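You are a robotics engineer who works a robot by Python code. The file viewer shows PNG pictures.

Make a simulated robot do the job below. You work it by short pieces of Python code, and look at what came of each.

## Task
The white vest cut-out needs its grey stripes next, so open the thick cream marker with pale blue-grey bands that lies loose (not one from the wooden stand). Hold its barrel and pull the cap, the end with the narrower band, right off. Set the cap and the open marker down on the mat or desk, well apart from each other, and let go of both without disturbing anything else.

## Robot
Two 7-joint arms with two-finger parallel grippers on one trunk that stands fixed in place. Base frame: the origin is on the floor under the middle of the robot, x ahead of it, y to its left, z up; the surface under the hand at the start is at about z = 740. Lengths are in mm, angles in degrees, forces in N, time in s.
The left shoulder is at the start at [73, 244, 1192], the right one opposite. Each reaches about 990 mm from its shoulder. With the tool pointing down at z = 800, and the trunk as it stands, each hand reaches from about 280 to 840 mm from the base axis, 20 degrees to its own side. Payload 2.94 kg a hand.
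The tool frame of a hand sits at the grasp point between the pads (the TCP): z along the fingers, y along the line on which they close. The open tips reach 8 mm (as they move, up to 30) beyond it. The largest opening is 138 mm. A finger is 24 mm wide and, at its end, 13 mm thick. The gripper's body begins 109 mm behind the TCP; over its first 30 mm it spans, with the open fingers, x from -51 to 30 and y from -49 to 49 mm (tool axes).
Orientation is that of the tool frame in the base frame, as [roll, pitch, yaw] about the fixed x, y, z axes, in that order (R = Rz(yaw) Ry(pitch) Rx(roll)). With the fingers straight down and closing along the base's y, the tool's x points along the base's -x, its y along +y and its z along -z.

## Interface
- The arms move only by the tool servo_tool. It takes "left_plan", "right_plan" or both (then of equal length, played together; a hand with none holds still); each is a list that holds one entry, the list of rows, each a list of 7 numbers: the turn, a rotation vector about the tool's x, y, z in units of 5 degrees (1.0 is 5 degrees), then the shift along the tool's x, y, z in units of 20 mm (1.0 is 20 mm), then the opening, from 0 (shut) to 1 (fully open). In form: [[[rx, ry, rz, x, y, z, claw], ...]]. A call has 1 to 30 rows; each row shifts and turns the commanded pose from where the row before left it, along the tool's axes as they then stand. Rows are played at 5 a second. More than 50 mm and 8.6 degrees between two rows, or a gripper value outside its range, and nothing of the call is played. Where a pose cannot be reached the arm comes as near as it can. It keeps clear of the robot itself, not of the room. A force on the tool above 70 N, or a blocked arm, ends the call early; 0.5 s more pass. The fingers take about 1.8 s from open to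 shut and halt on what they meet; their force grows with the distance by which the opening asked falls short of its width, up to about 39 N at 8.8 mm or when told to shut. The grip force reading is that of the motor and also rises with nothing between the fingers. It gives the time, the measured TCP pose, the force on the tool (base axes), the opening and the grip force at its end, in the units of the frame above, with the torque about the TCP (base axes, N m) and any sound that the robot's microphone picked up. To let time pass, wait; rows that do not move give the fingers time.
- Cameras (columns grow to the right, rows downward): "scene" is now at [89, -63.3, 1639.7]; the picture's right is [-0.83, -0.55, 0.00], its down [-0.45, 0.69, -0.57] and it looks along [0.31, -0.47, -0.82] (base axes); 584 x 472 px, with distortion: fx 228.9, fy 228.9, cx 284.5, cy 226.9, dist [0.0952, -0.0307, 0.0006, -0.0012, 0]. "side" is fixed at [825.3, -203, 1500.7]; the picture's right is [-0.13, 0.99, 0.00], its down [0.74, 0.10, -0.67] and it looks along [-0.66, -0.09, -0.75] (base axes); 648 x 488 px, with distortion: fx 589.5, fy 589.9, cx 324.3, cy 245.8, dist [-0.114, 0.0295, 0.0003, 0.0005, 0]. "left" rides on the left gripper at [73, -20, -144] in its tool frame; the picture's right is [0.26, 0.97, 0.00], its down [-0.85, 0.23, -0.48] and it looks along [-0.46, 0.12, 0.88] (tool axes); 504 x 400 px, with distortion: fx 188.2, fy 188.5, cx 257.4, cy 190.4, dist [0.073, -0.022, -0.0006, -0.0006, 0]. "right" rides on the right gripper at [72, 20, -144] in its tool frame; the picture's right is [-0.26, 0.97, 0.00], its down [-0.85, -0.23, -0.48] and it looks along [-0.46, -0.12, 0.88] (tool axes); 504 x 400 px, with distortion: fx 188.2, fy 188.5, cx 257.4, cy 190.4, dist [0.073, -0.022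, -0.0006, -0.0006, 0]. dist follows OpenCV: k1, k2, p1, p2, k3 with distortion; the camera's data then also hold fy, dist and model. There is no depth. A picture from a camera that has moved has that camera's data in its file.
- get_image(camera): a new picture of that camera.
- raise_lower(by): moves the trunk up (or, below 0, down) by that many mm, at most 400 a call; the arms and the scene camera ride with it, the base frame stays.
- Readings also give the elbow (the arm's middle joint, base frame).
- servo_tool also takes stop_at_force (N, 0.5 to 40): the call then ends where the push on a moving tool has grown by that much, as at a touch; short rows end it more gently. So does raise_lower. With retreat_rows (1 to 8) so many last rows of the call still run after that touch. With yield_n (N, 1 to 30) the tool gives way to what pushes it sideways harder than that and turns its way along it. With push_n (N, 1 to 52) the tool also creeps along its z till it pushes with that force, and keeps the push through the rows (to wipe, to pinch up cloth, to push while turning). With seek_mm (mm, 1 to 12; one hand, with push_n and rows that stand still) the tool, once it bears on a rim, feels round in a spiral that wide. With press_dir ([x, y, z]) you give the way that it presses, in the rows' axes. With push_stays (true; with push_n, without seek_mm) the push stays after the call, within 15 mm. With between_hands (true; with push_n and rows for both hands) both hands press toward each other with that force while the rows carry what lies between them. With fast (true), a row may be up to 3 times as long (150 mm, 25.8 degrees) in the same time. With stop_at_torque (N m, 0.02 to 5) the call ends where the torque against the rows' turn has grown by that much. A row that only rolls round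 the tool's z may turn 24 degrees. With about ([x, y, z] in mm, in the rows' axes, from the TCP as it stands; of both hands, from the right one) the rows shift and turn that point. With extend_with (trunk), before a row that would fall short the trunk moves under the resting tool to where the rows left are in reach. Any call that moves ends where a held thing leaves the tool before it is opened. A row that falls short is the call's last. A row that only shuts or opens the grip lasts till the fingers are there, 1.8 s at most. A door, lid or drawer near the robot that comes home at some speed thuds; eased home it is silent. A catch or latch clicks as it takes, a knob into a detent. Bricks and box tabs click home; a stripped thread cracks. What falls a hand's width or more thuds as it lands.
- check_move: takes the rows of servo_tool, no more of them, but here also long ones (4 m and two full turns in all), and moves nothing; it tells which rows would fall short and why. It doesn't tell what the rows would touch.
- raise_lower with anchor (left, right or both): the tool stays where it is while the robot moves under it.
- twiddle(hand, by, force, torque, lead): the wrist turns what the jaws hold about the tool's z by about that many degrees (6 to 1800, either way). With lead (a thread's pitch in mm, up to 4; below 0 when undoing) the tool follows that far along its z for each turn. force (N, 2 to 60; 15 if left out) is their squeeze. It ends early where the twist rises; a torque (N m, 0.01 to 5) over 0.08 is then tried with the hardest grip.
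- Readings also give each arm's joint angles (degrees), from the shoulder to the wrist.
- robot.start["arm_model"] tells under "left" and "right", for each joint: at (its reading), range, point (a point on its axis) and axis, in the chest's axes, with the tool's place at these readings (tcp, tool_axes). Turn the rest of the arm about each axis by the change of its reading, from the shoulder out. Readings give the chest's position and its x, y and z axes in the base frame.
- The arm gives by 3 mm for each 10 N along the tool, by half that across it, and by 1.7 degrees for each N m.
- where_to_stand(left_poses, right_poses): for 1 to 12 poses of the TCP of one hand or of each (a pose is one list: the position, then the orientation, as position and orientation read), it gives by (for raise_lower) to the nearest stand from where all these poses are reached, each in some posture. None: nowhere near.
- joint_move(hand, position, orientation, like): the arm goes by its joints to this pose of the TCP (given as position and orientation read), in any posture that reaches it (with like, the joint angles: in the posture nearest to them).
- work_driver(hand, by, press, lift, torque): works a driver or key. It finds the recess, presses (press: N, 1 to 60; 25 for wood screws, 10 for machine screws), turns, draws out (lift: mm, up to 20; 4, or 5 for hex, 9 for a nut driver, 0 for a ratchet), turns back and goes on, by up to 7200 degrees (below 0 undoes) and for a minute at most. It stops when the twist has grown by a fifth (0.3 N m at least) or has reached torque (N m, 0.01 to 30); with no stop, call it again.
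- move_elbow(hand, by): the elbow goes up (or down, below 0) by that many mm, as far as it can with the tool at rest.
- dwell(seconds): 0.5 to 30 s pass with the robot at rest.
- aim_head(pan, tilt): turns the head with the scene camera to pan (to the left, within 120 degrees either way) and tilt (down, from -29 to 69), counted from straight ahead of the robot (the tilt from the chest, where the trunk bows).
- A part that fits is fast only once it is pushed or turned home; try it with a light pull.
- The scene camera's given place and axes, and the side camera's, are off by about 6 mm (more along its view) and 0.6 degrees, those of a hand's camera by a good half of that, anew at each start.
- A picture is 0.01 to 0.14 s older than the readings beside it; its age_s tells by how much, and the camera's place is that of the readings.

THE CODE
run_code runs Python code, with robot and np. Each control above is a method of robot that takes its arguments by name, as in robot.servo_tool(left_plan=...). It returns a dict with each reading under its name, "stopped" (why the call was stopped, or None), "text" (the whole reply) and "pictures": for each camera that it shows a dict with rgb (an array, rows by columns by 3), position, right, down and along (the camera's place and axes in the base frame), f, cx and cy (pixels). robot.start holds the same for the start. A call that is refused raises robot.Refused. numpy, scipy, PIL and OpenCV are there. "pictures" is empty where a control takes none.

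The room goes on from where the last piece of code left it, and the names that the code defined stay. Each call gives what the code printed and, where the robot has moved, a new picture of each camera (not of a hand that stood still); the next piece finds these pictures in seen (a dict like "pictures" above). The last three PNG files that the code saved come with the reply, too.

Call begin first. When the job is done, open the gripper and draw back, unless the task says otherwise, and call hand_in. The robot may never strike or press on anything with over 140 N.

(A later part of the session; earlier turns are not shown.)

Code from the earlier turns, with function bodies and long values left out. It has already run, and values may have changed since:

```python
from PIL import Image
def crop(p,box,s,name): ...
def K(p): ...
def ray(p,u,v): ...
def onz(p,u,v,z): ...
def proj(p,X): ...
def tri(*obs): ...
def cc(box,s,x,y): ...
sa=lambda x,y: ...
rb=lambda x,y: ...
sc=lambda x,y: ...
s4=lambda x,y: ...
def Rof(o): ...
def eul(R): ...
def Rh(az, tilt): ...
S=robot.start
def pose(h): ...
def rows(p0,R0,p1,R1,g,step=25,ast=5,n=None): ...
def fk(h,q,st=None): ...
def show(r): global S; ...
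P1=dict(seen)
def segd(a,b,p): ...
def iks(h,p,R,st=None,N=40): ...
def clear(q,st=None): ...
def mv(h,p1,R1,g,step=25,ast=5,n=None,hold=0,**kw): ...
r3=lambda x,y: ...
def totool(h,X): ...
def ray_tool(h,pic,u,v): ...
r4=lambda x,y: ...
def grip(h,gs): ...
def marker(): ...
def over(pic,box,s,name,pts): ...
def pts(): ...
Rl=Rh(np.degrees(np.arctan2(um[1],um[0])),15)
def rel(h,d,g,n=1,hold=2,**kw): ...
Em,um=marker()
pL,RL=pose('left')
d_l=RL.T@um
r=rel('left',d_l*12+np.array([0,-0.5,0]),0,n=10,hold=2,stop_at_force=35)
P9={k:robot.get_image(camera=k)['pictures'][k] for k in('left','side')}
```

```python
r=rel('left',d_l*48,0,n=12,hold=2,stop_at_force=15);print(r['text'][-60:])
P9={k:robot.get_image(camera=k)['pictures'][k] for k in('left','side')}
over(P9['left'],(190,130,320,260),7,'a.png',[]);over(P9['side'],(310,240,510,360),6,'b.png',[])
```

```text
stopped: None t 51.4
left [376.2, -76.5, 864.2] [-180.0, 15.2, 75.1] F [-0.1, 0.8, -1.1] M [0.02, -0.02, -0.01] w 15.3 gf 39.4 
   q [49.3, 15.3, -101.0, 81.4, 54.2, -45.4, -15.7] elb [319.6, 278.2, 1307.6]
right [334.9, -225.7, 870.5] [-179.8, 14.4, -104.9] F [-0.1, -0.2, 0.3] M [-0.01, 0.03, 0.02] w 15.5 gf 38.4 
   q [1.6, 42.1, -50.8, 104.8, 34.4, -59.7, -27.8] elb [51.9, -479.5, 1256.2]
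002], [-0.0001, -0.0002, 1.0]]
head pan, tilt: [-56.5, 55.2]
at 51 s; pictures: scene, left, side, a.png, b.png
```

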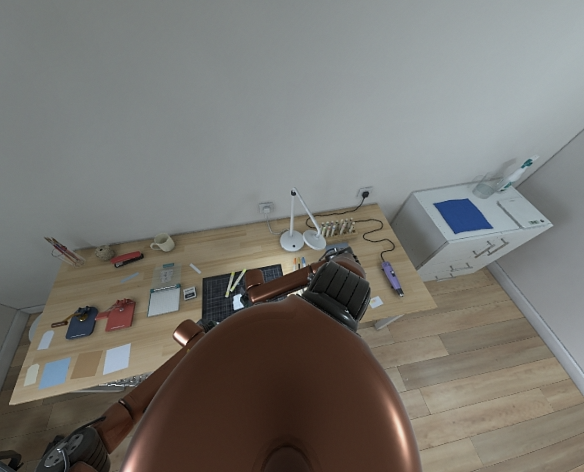

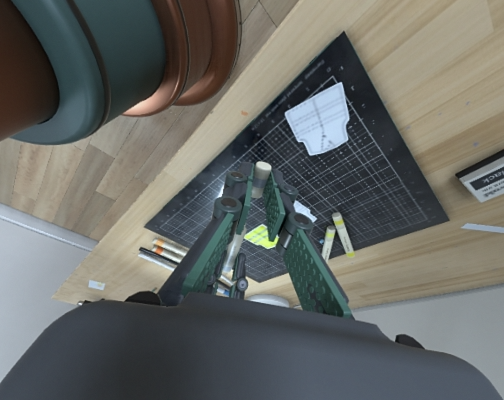

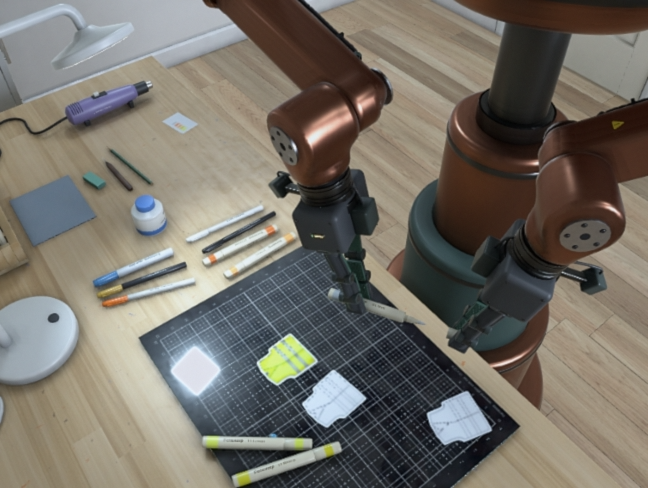

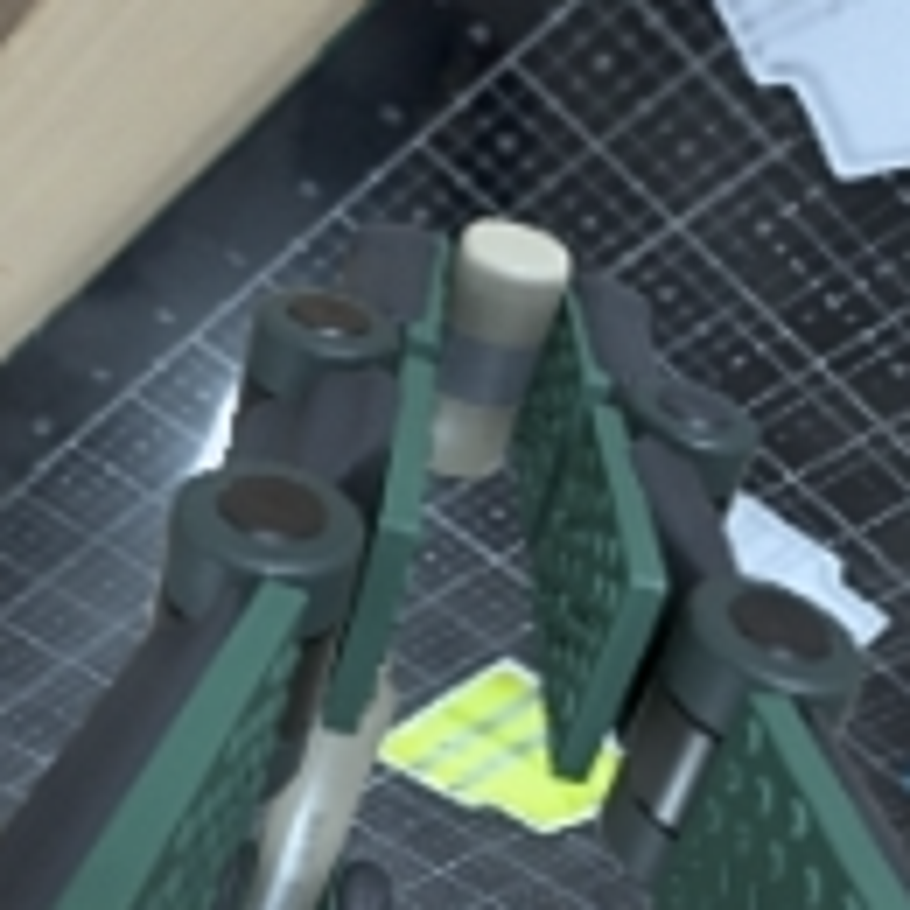

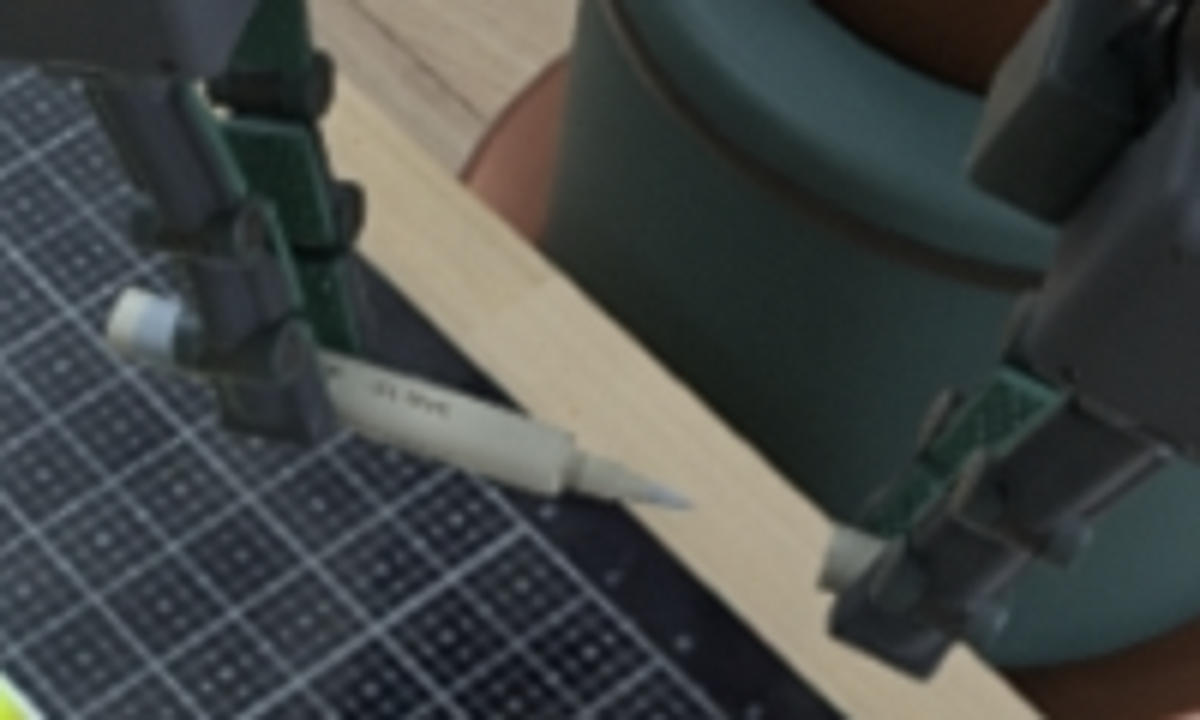

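```python
r=mv('right',[305,-300,840],Rh(185,14.4),0,step=12,ast=4.5)
```

```text
stopped: None t 55.1
left [376.1, -76.4, 864.2] [-180.0, 15.1, 75.1] F [0.8, 0.1, -0.1] M [0.0, 0.0, -0.01] w 15.3 gf 39.5 
   q [49.3, 15.3, -101.0, 81.4, 54.2, -45.5, -15.7] elb [319.6, 278.2, 1307.6]
right [303.6, -301.4, 839.9] [-179.3, 14.4, -174.8] F [-0.4, 0.1, -0.3] M [0.05, 0.03, 0.0] w 15.5 gf 38.7 
   q [-19.2, 23.0, -27.9, 100.8, 5.2, -60.2, 22.9] elb [-81.3, -379.8, 1211.5]
lamp clear [271, 298, 221]
at 55 s; pictures: scene, right, side
```

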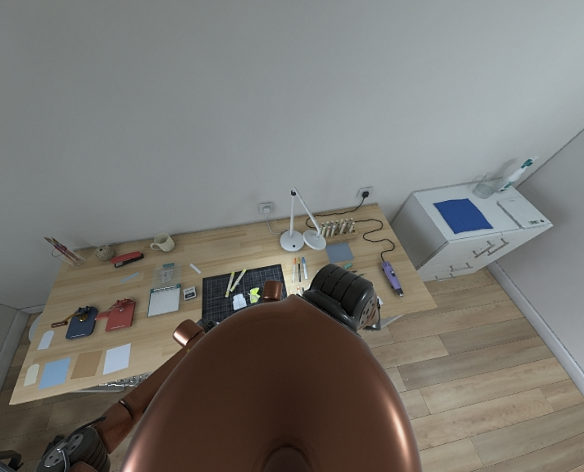

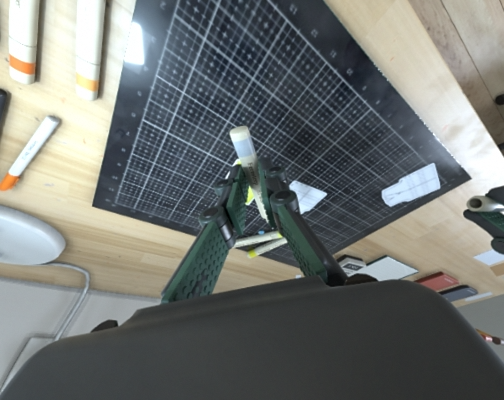

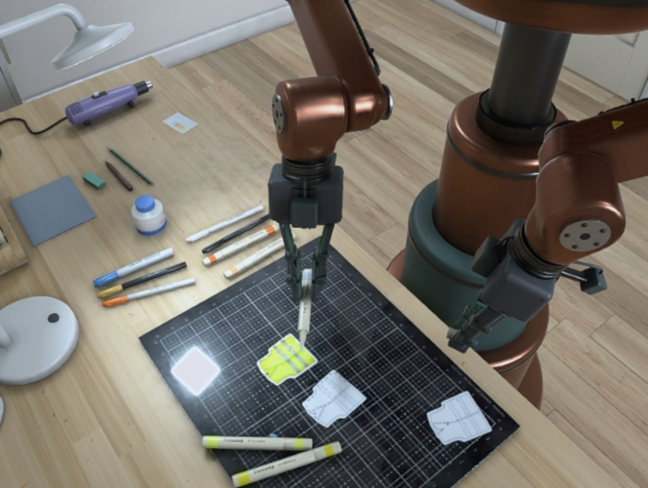

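```python
r=mv('right',[277,-402,805],Rh(163,14.4),0,step=14,ast=4,hold=1)
p,R=pose('left');a=np.array([364,-162,800.])
print(robot.check_move(left_plan=[rows(p,R,a,Rl,0,n=6)+rows(a,Rl,a-[0,0,30],Rl,0,n=3)])['text'])
r=mv('left',a,Rl,0,step=12,hold=2)
```

```text
stopped: None t 57.2
left [376.2, -76.4, 864.2] [-180.0, 15.1, 75.1] F [-0.5, 0.5, 0.6] M [-0.02, 0.02, 0.0] w 15.3 gf 38.8 
   q [49.3, 15.3, -101.0, 81.4, 54.2, -45.5, -15.7] elb [319.6, 278.2, 1307.6]
right [276.9, -401.9, 804.3] [179.5, 14.3, 162.9] F [-0.8, -0.2, 0.8] M [0.03, 0.01, 0.0] w 15.5 gf 38.8 
   q [-21.9, 21.2, -16.4, 92.5, 7.7, -53.6, 31.8] elb [-100.8, -369.9, 1213.7]
lamp clear [213, 253, 175]
every row is in reach
stopped: None t 59.5
left [362.8, -160.4, 799.0] [-180.0, 14.8, 75.0] F [-0.4, -1.0, 0.2] M [0.02, 0.0, 0.01] w 15.3 gf 38.7 
   q [44.4, -4.9, -102.3, 51.9, 61.1, -40.6, -25.9] elb [264.5, 156.9, 1273.6]
right [277.3, -402.2, 804.0] [179.5, 14.3, 162.9] F [0.8, -0.1, -0.8] M [0.06, 0.03, 0.0] w 15.5 gf 39.2 
   q [-21.8, 21.2, -16.4, 92.4, 7.7, -53.6, 31.8] elb [-100.8, -369.9, 1213.7]
at 60 s; pictures: scene, right, left, side
```

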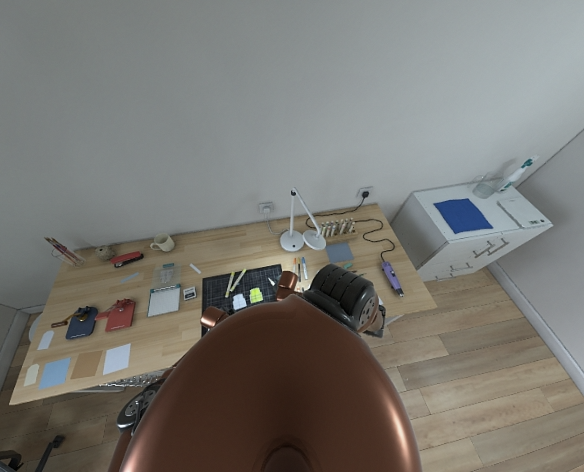

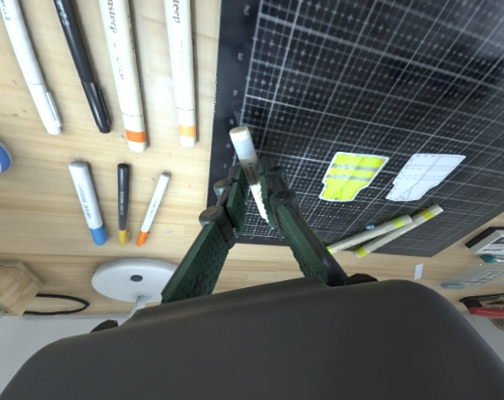

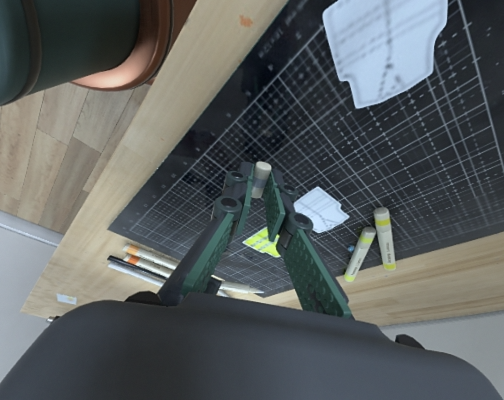

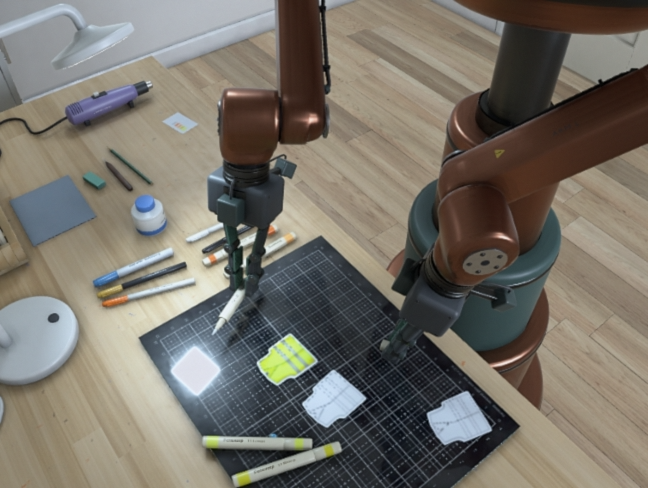

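```python
Rl2=Rh(75,11)
r=mv('left',[363,-162,786],Rl2,0,n=4,hold=1,stop_at_force=4)
p,R=pose('left')
r=rel('left',R.T@np.array([0,0,-18.]),0,n=15,hold=0,stop_at_force=2.5)
P9={k:robot.get_image(camera=k)['pictures'][k] for k in('left','side')}
over(P9['left'],(190,130,320,260),7,'a.png',[]);over(P9['side'],(340,310,460,400),8,'b.png',[])
```

```text
stopped: None t 60.9
left [363.0, -163.9, 786.8] [179.9, 11.1, 75.1] F [0.0, -0.2, 0.2] M [-0.02, -0.02, 0.02] w 15.3 gf 39.0 
   q [43.6, -9.9, -103.7, 44.2, 62.0, -42.1, -27.3] elb [246.9, 127.9, 1269.2]
right [277.3, -402.0, 804.1] [179.5, 14.3, 162.9] F [0.2, -0.8, -0.1] M [0.0, 0.01, 0.01] w 15.5 gf 38.7 
   q [-21.8, 21.2, -16.4, 92.4, 7.7, -53.6, 31.8] elb [-100.8, -369.9, 1213.7]
stopped: stopped in row 11 (left hand): the force on the tool changed by as much as was asked; the commanded pose now lies on the row's line, as far along as the tool got t 63.6
left [364.0, -164.8, 776.3] [179.9, 11.1, 75.0] F [-0.2, -0.3, 1.6] M [0.01, 0.03, 0.02] w 15.3 gf 38.9 
   q [42.2, -13.3, -103.6, 36.8, 65.0, -40.6, -32.5] elb [236.2, 108.8, 1271.8]
right [277.3, -402.0, 804.1] [179.5, 14.3, 162.9] F [0.3, 0.4, -0.2] M [-0.02, -0.03, 0.04] w 15.5 gf 38.6 
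   q [-21.8, 21.2, -16.4, 92.4, 7.7, -53.6, 31.8] elb [-100.8, -369.9, 1213.7]
at 64 s; pictures: scene, left, side, a.png, b.png
```

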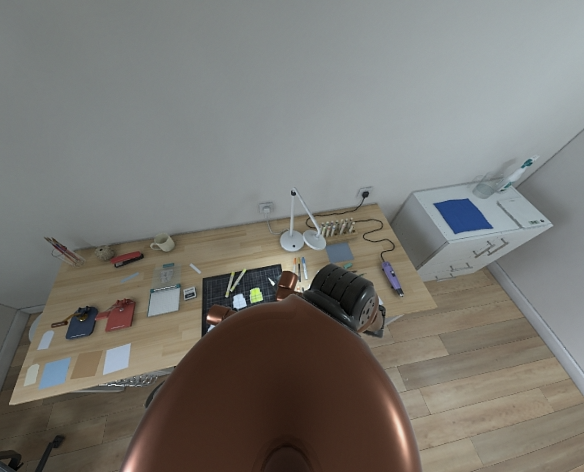

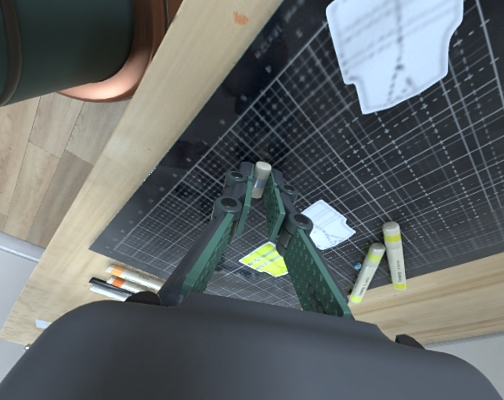

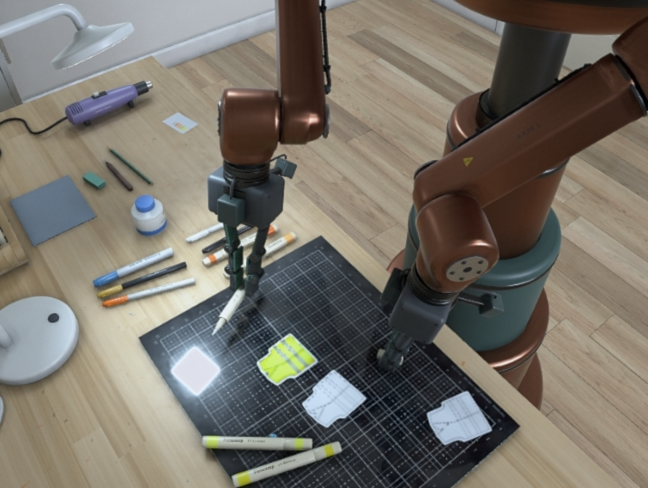

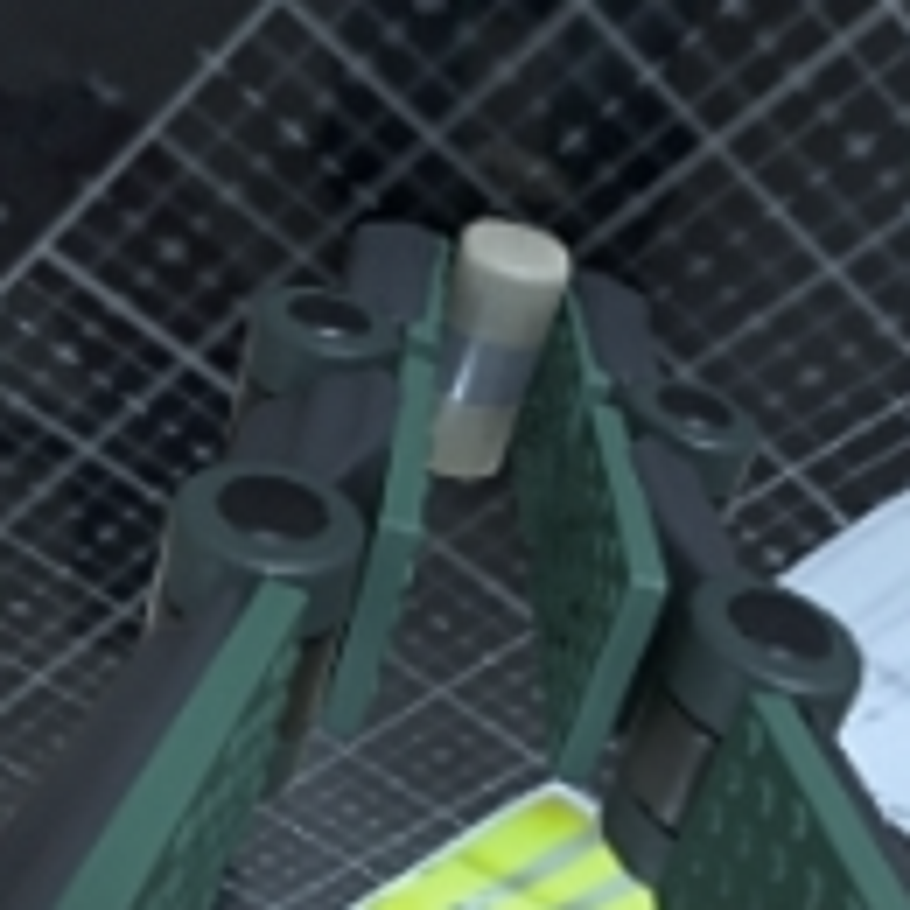

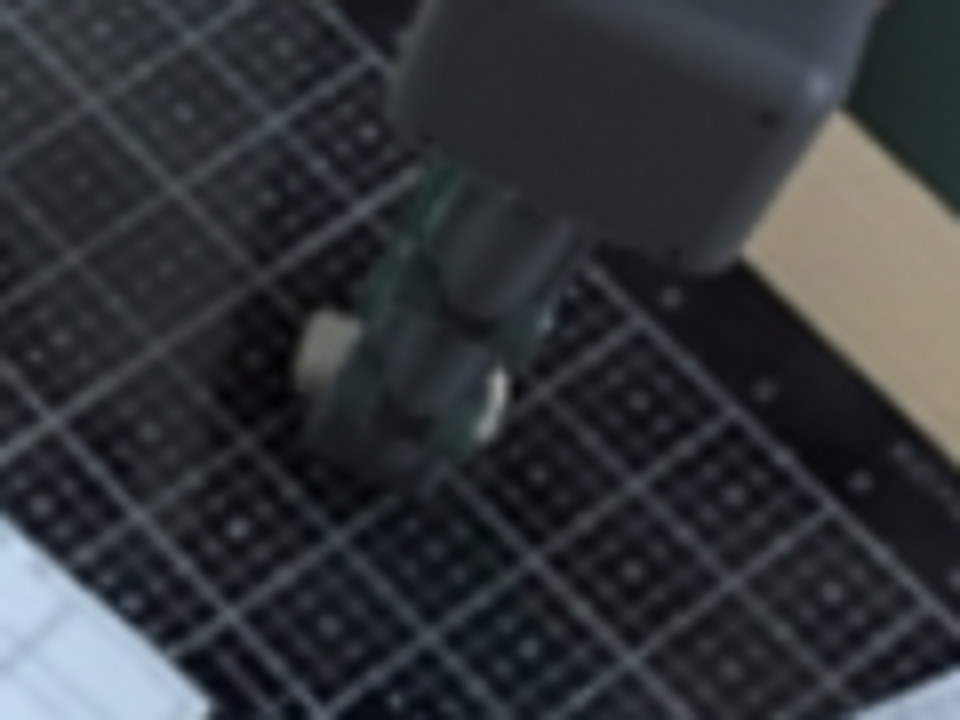

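```python
p,R=pose('left');up=R.T@np.array([0,0,1.])
pl=[[0,0,0,*(up*0.5/20).tolist(),0.06],[0,0,0,0,0,0,0.1],[0,0,0,0,0,0,0.135],[0,0,0,0,0,0,0.135],[0,0,0,0,0,0,0.17],[0,0,0,0,0,0,0.22],[0,0,0,0,0,0,0.22]]
r=robot.servo_tool(left_plan=[pl]);show(r);print(r['text'][-50:])
r=rel('left',up*60,0.22,n=8,hold=1);print(r['text'][-50:])
r=mv('right',[277,-402,787],Rh(163,14.4),0,n=4,hold=1,stop_at_force=4)
p,R=pose('right')
r=rel('right',R.T@np.array([0,0,-15.]),0,n=13,hold=0,stop_at_force=2.5)
```

```text
stopped: None t 66.1
left [364.0, -166.7, 777.0] [180.0, 11.1, 75.1] F [1.7, -0.5, 1.8] M [-0.02, 0.05, 0.01] w 30.5 gf 0.0 
   q [42.3, -13.0, -103.5, 37.7, 64.5, -40.9, -31.7] elb [234.1, 111.8, 1268.6]
right [277.3, -402.0, 804.1] [179.5, 14.3, 162.9] F [0.2, 0.8, 0.3] M [-0.01, -0.01, 0.01] w 15.5 gf 38.8 
   q [-21.8, 21.3, -16.4, 92.4, 7.7, -53.6, 31.8] elb [-100.8, -369.9, 1213.7]
0001, -0.0004, 1.0]]
head pan, tilt: [-56.5, 55.2]
stopped: None t 68.0
left [363.7, -164.8, 838.4] [179.9, 11.0, 75.1] F [-0.3, 0.7, -0.3] M [0.02, -0.01, 0.08] w 30.5 gf 0.1 
   q [47.4, -2.2, -100.9, 62.0, 55.5, -48.9, -17.1] elb [286.0, 170.9, 1285.1]
right [277.3, -402.0, 804.1] [179.5, 14.3, 162.9] F [0.4, 0.1, 0.1] M [-0.01, 0.04, 0.03] w 15.5 gf 38.7 
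   q [-21.8, 21.3, -16.4, 92.4, 7.7, -53.6, 31.8] elb [-100.8, -369.9, 1213.7]
0002, -0.0003, 1.0]]
head pan, tilt: [-56.5, 55.2]
stopped: None t 69.3
left [363.5, -164.9, 838.4] [179.9, 11.1, 75.1] F [-0.2, -0.2, -0.1] M [0.02, 0.03, 0.0] w 30.5 gf 0.1 
   q [47.5, -2.2, -100.9, 62.0, 55.7, -48.9, -17.3] elb [286.0, 170.9, 1285.1]
right [277.7, -402.7, 788.5] [179.8, 14.6, 163.0] F [0.0, -0.8, -0.5] M [-0.01, -0.03, -0.01] w 15.1 gf 38.3 
   q [-20.9, 20.3, -16.6, 88.6, 6.7, -50.8, 31.8] elb [-93.2, -368.1, 1209.8]
lamp clear [219, 261, 183]
stopped: stopped in row 12 (right hand): the force on the tool changed by as much as was asked; the commanded pose now lies on the row's line, as far along as the tool got t 72.1
left [363.5, -164.9, 838.4] [179.9, 11.1, 75.1] F [-0.5, 0.3, -0.4] M [-0.03, 0.01, -0.02] w 30.5 gf 0.0 
   q [47.5, -2.2, -100.9, 62.0, 55.7, -48.9, -17.3] elb [286.0, 170.9, 1285.1]
right [275.6, -402.1, 777.8] [-179.7, 14.7, 163.1] F [0.4, -0.4, 1.2] M [-0.02, -0.04, -0.01] w 15.1 gf 39.2 
   q [-20.2, 19.4, -16.8, 86.2, 5.5, -49.4, 32.0] elb [-87.9, -361.9, 1207.2]
at 72 s; pictures: scene, right, left, side
```

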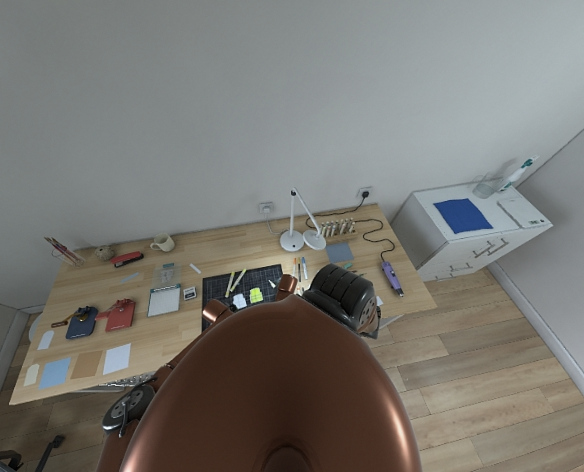

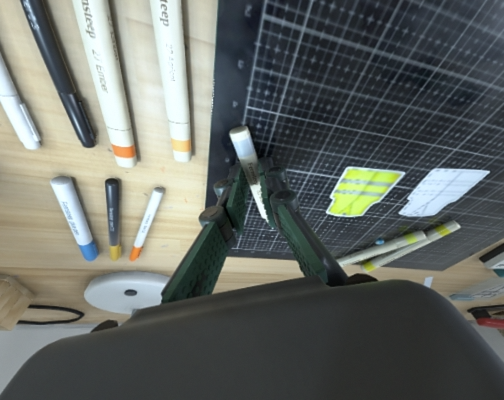

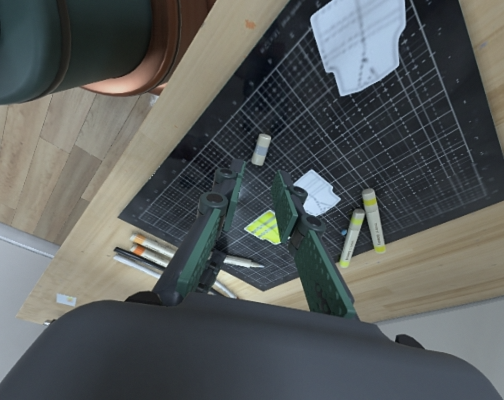

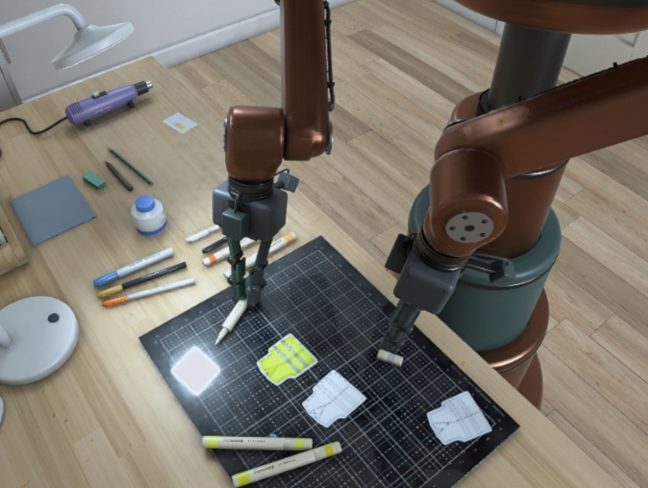

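```python
p,R=pose('right');up=R.T@np.array([0,0,1.])
pl=[[0,0,0,*(up*0.4/20).tolist(),0.06],[0,0,0,0,0,0,0.1],[0,0,0,0,0,0,0.135],[0,0,0,0,0,0,0.135],[0,0,0,0,0,0,0.17],[0,0,0,0,0,0,0.23],[0,0,0,0,0,0,0.23]]
r=robot.servo_tool(right_plan=[pl]);show(r);print(r['text'][-50:])
r=rel('right',up*45,0.23,n=7,hold=1);print(r['text'][-50:],clear(S['right_joint angles']))
Pf=robot.get_image(camera='right')['pictures']['right'];over(Pf,(170,60,350,240),5,'a.png',[])
r=mv('left',[430,0,980],Rh(80,11),0.8,step=20)
r=mv('right',[300,-330,920],Rh(165,14.4),0.6,step=16,hold=3)
Ps=robot.get_image(camera='side')['pictures']['side'];over(Ps,(170,230,450,410),4,'b.png',[])
```

```text
stopped: None t 73.8
left [363.6, -164.9, 838.3] [179.9, 11.1, 75.1] F [-0.1, 0.4, 0.3] M [-0.03, -0.01, 0.0] w 30.5 gf 0.0 
   q [47.5, -2.2, -100.9, 62.0, 55.7, -48.9, -17.3] elb [286.0, 170.9, 1285.1]
right [277.2, -401.1, 778.0] [179.9, 14.1, 163.0] F [-0.6, -1.4, 0.4] M [0.0, 0.0, 0.02] w 31.7 gf 0.0 
   q [-20.0, 19.8, -16.8, 86.4, 6.7, -49.9, 31.7] elb [-85.9, -363.5, 1207.2]
0002, -0.0003, 1.0]]
head pan, tilt: [-56.5, 55.2]
stopped: None t 75.7
left [363.5, -165.0, 838.3] [179.9, 11.1, 75.1] F [0.7, 0.1, -0.7] M [0.0, 0.03, 0.02] w 30.5 gf 0.0 
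   q [47.5, -2.2, -100.9, 62.0, 55.7, -48.9, -17.3] elb [286.0, 170.9, 1285.1]
right [277.8, -403.2, 823.1] [179.9, 14.2, 163.0] F [0.6, 0.1, -0.2] M [0.0, -0.01, 0.02] w 31.7 gf 0.0 
   q [-22.8, 21.7, -15.9, 96.3, 7.7, -56.6, 31.8] elb [-105.2, -372.3, 1217.4]
0002, -0.0003, 1.0]]
head pan, tilt: [-56.5, 55.2] [207, 244, 166]
stopped: None t 78.5
left [430.2, 1.1, 979.0] [-180.0, 11.4, 80.1] F [0.4, -0.2, 0.4] M [-0.03, -0.02, 0.0] w 110.5 gf 0.1 
   q [56.2, 31.0, -93.6, 101.1, 58.0, -57.3, -11.4] elb [346.0, 365.5, 1379.6]
right [277.5, -403.0, 823.2] [179.9, 14.2, 163.0] F [-0.8, -0.3, -0.1] M [0.02, 0.02, 0.01] w 31.7 gf 1.1 
   q [-22.9, 21.7, -15.8, 96.3, 7.7, -56.6, 31.8] elb [-105.2, -372.3, 1217.4]
stopped: None t 80.7
left [429.6, 0.9, 978.4] [-179.8, 11.2, 79.9] F [0.0, 0.4, 0.5] M [0.03, 0.03, 0.01] w 110.5 gf 0.1 
   q [56.3, 30.9, -93.6, 101.1, 58.1, -57.4, -11.4] elb [343.6, 363.4, 1376.6]
right [298.9, -327.2, 919.0] [-179.8, 14.5, 164.9] F [-0.9, -0.1, 0.7] M [-0.01, 0.01, -0.01] w 82.8 gf 0.0 
   q [-23.5, 18.4, -19.8, 114.6, 1.3, -74.6, 34.8] elb [-111.8, -351.7, 1210.1]
lamp clear [272, 287, 218]
at 81 s; pictures: scene, right, left, side, a.png, b.png
```

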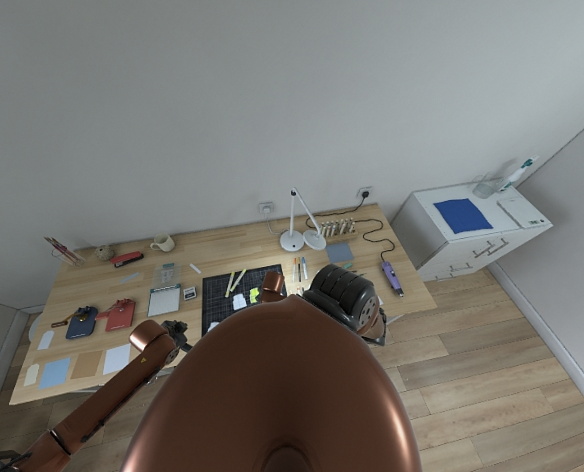

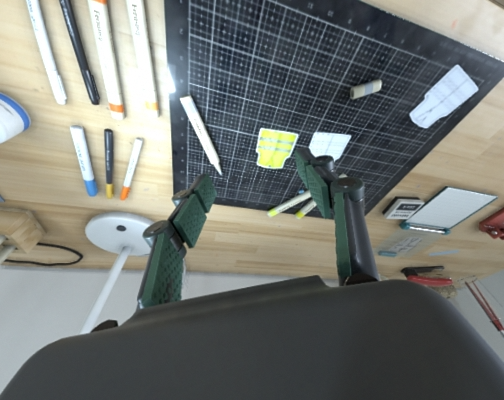

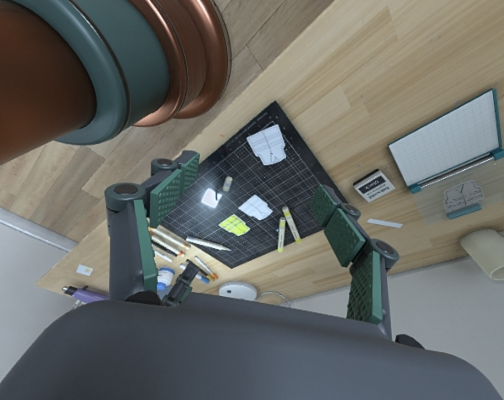

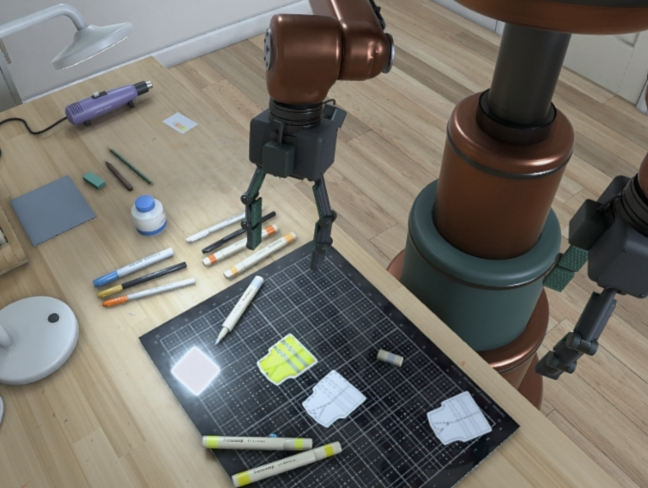

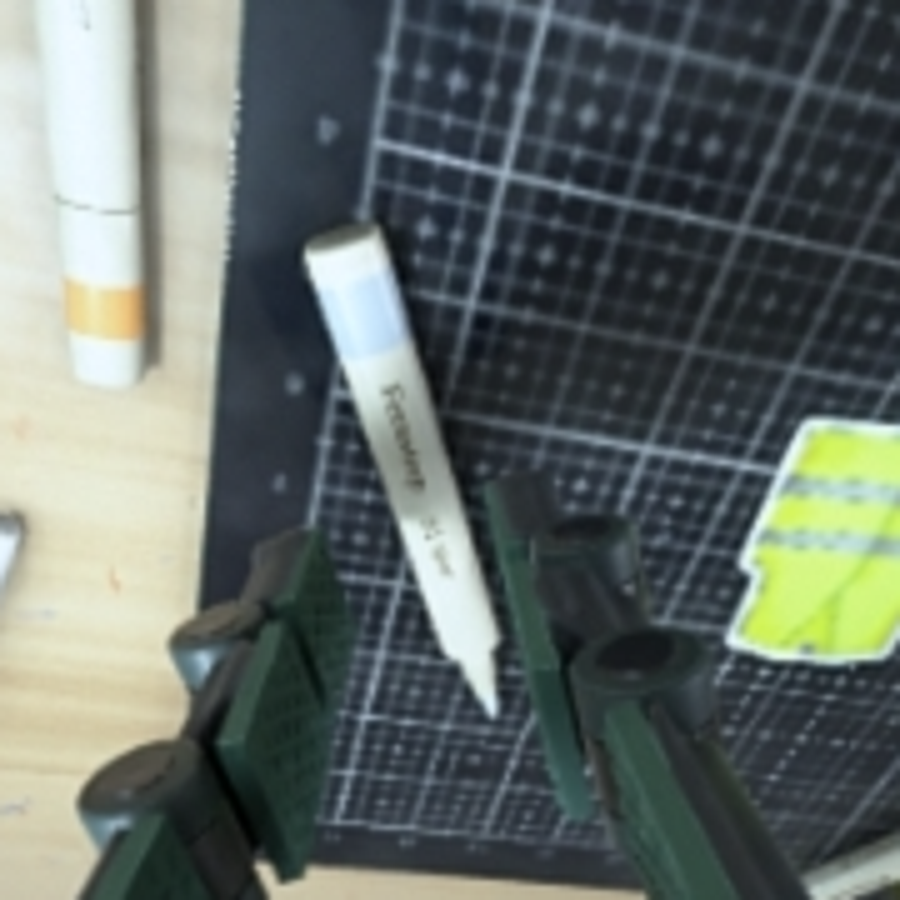

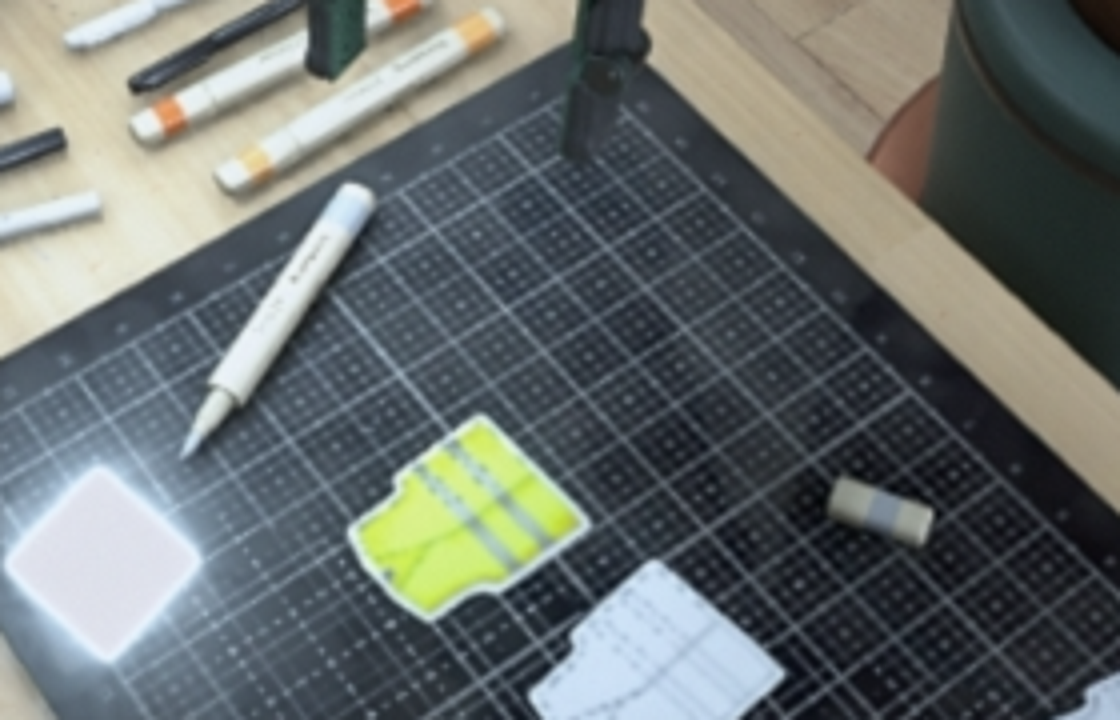

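```python
r=robot.dwell(seconds=2)
Pe=robot.get_image(camera='side')['pictures']['side']
c=onz(Pe,390,358,750);a=onz(Pe,259,279,750);b=onz(Pe,216.5,344,750);print(c,a,b,segd(a,b,c))
d=np.abs(Pe['rgb'].astype(int)-P1['side']['rgb'].astype(int)).max(2)
Image.fromarray(np.clip(d*3,0,255).astype(np.uint8)).resize((972,732)).save('a.png')
```

```text
[ 365.89 -167.42  750.  ] [ 246.09 -388.03  750.  ] [ 376.7  -425.91  750.  ] 245.24746277003294
at 83 s; pictures: scene, side, a.png
```

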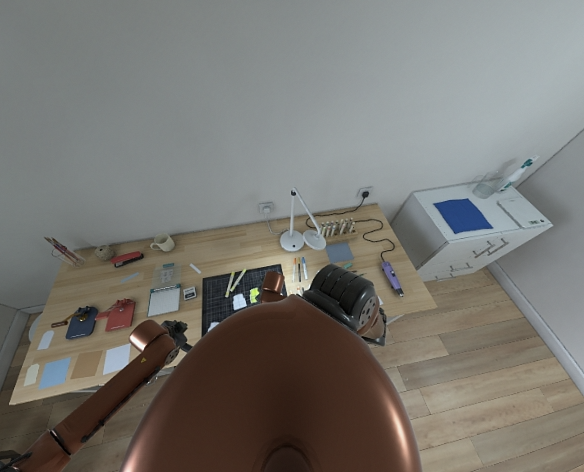

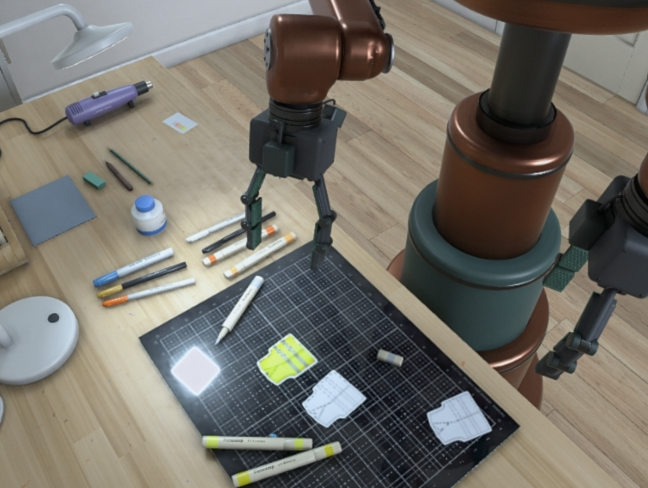

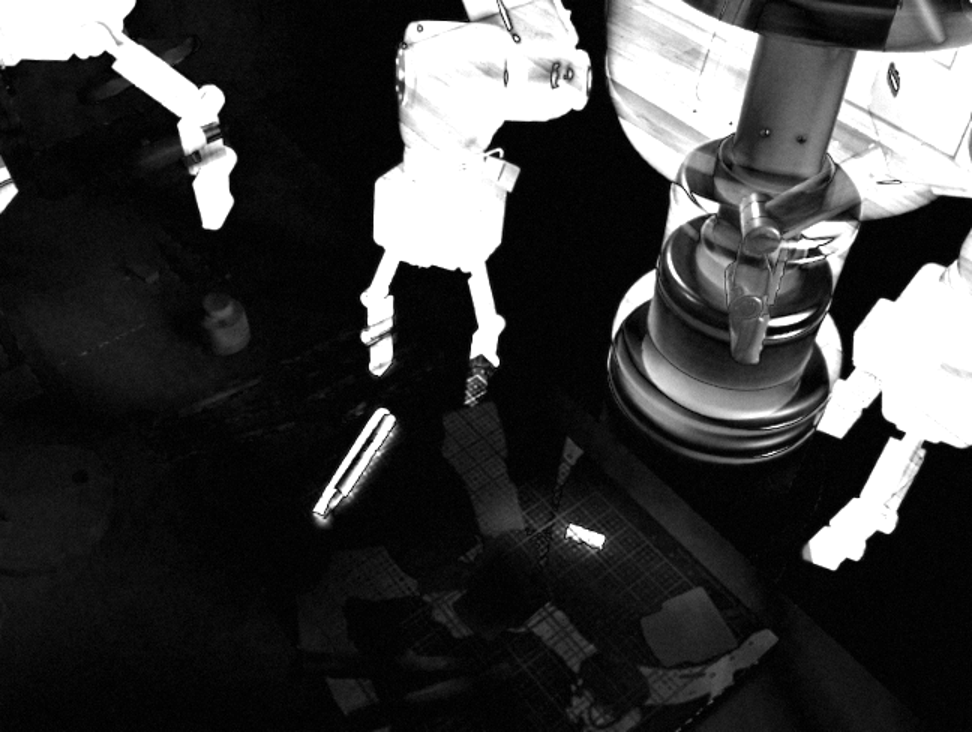

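Request:
hand_in()

```text
Handed in.
```

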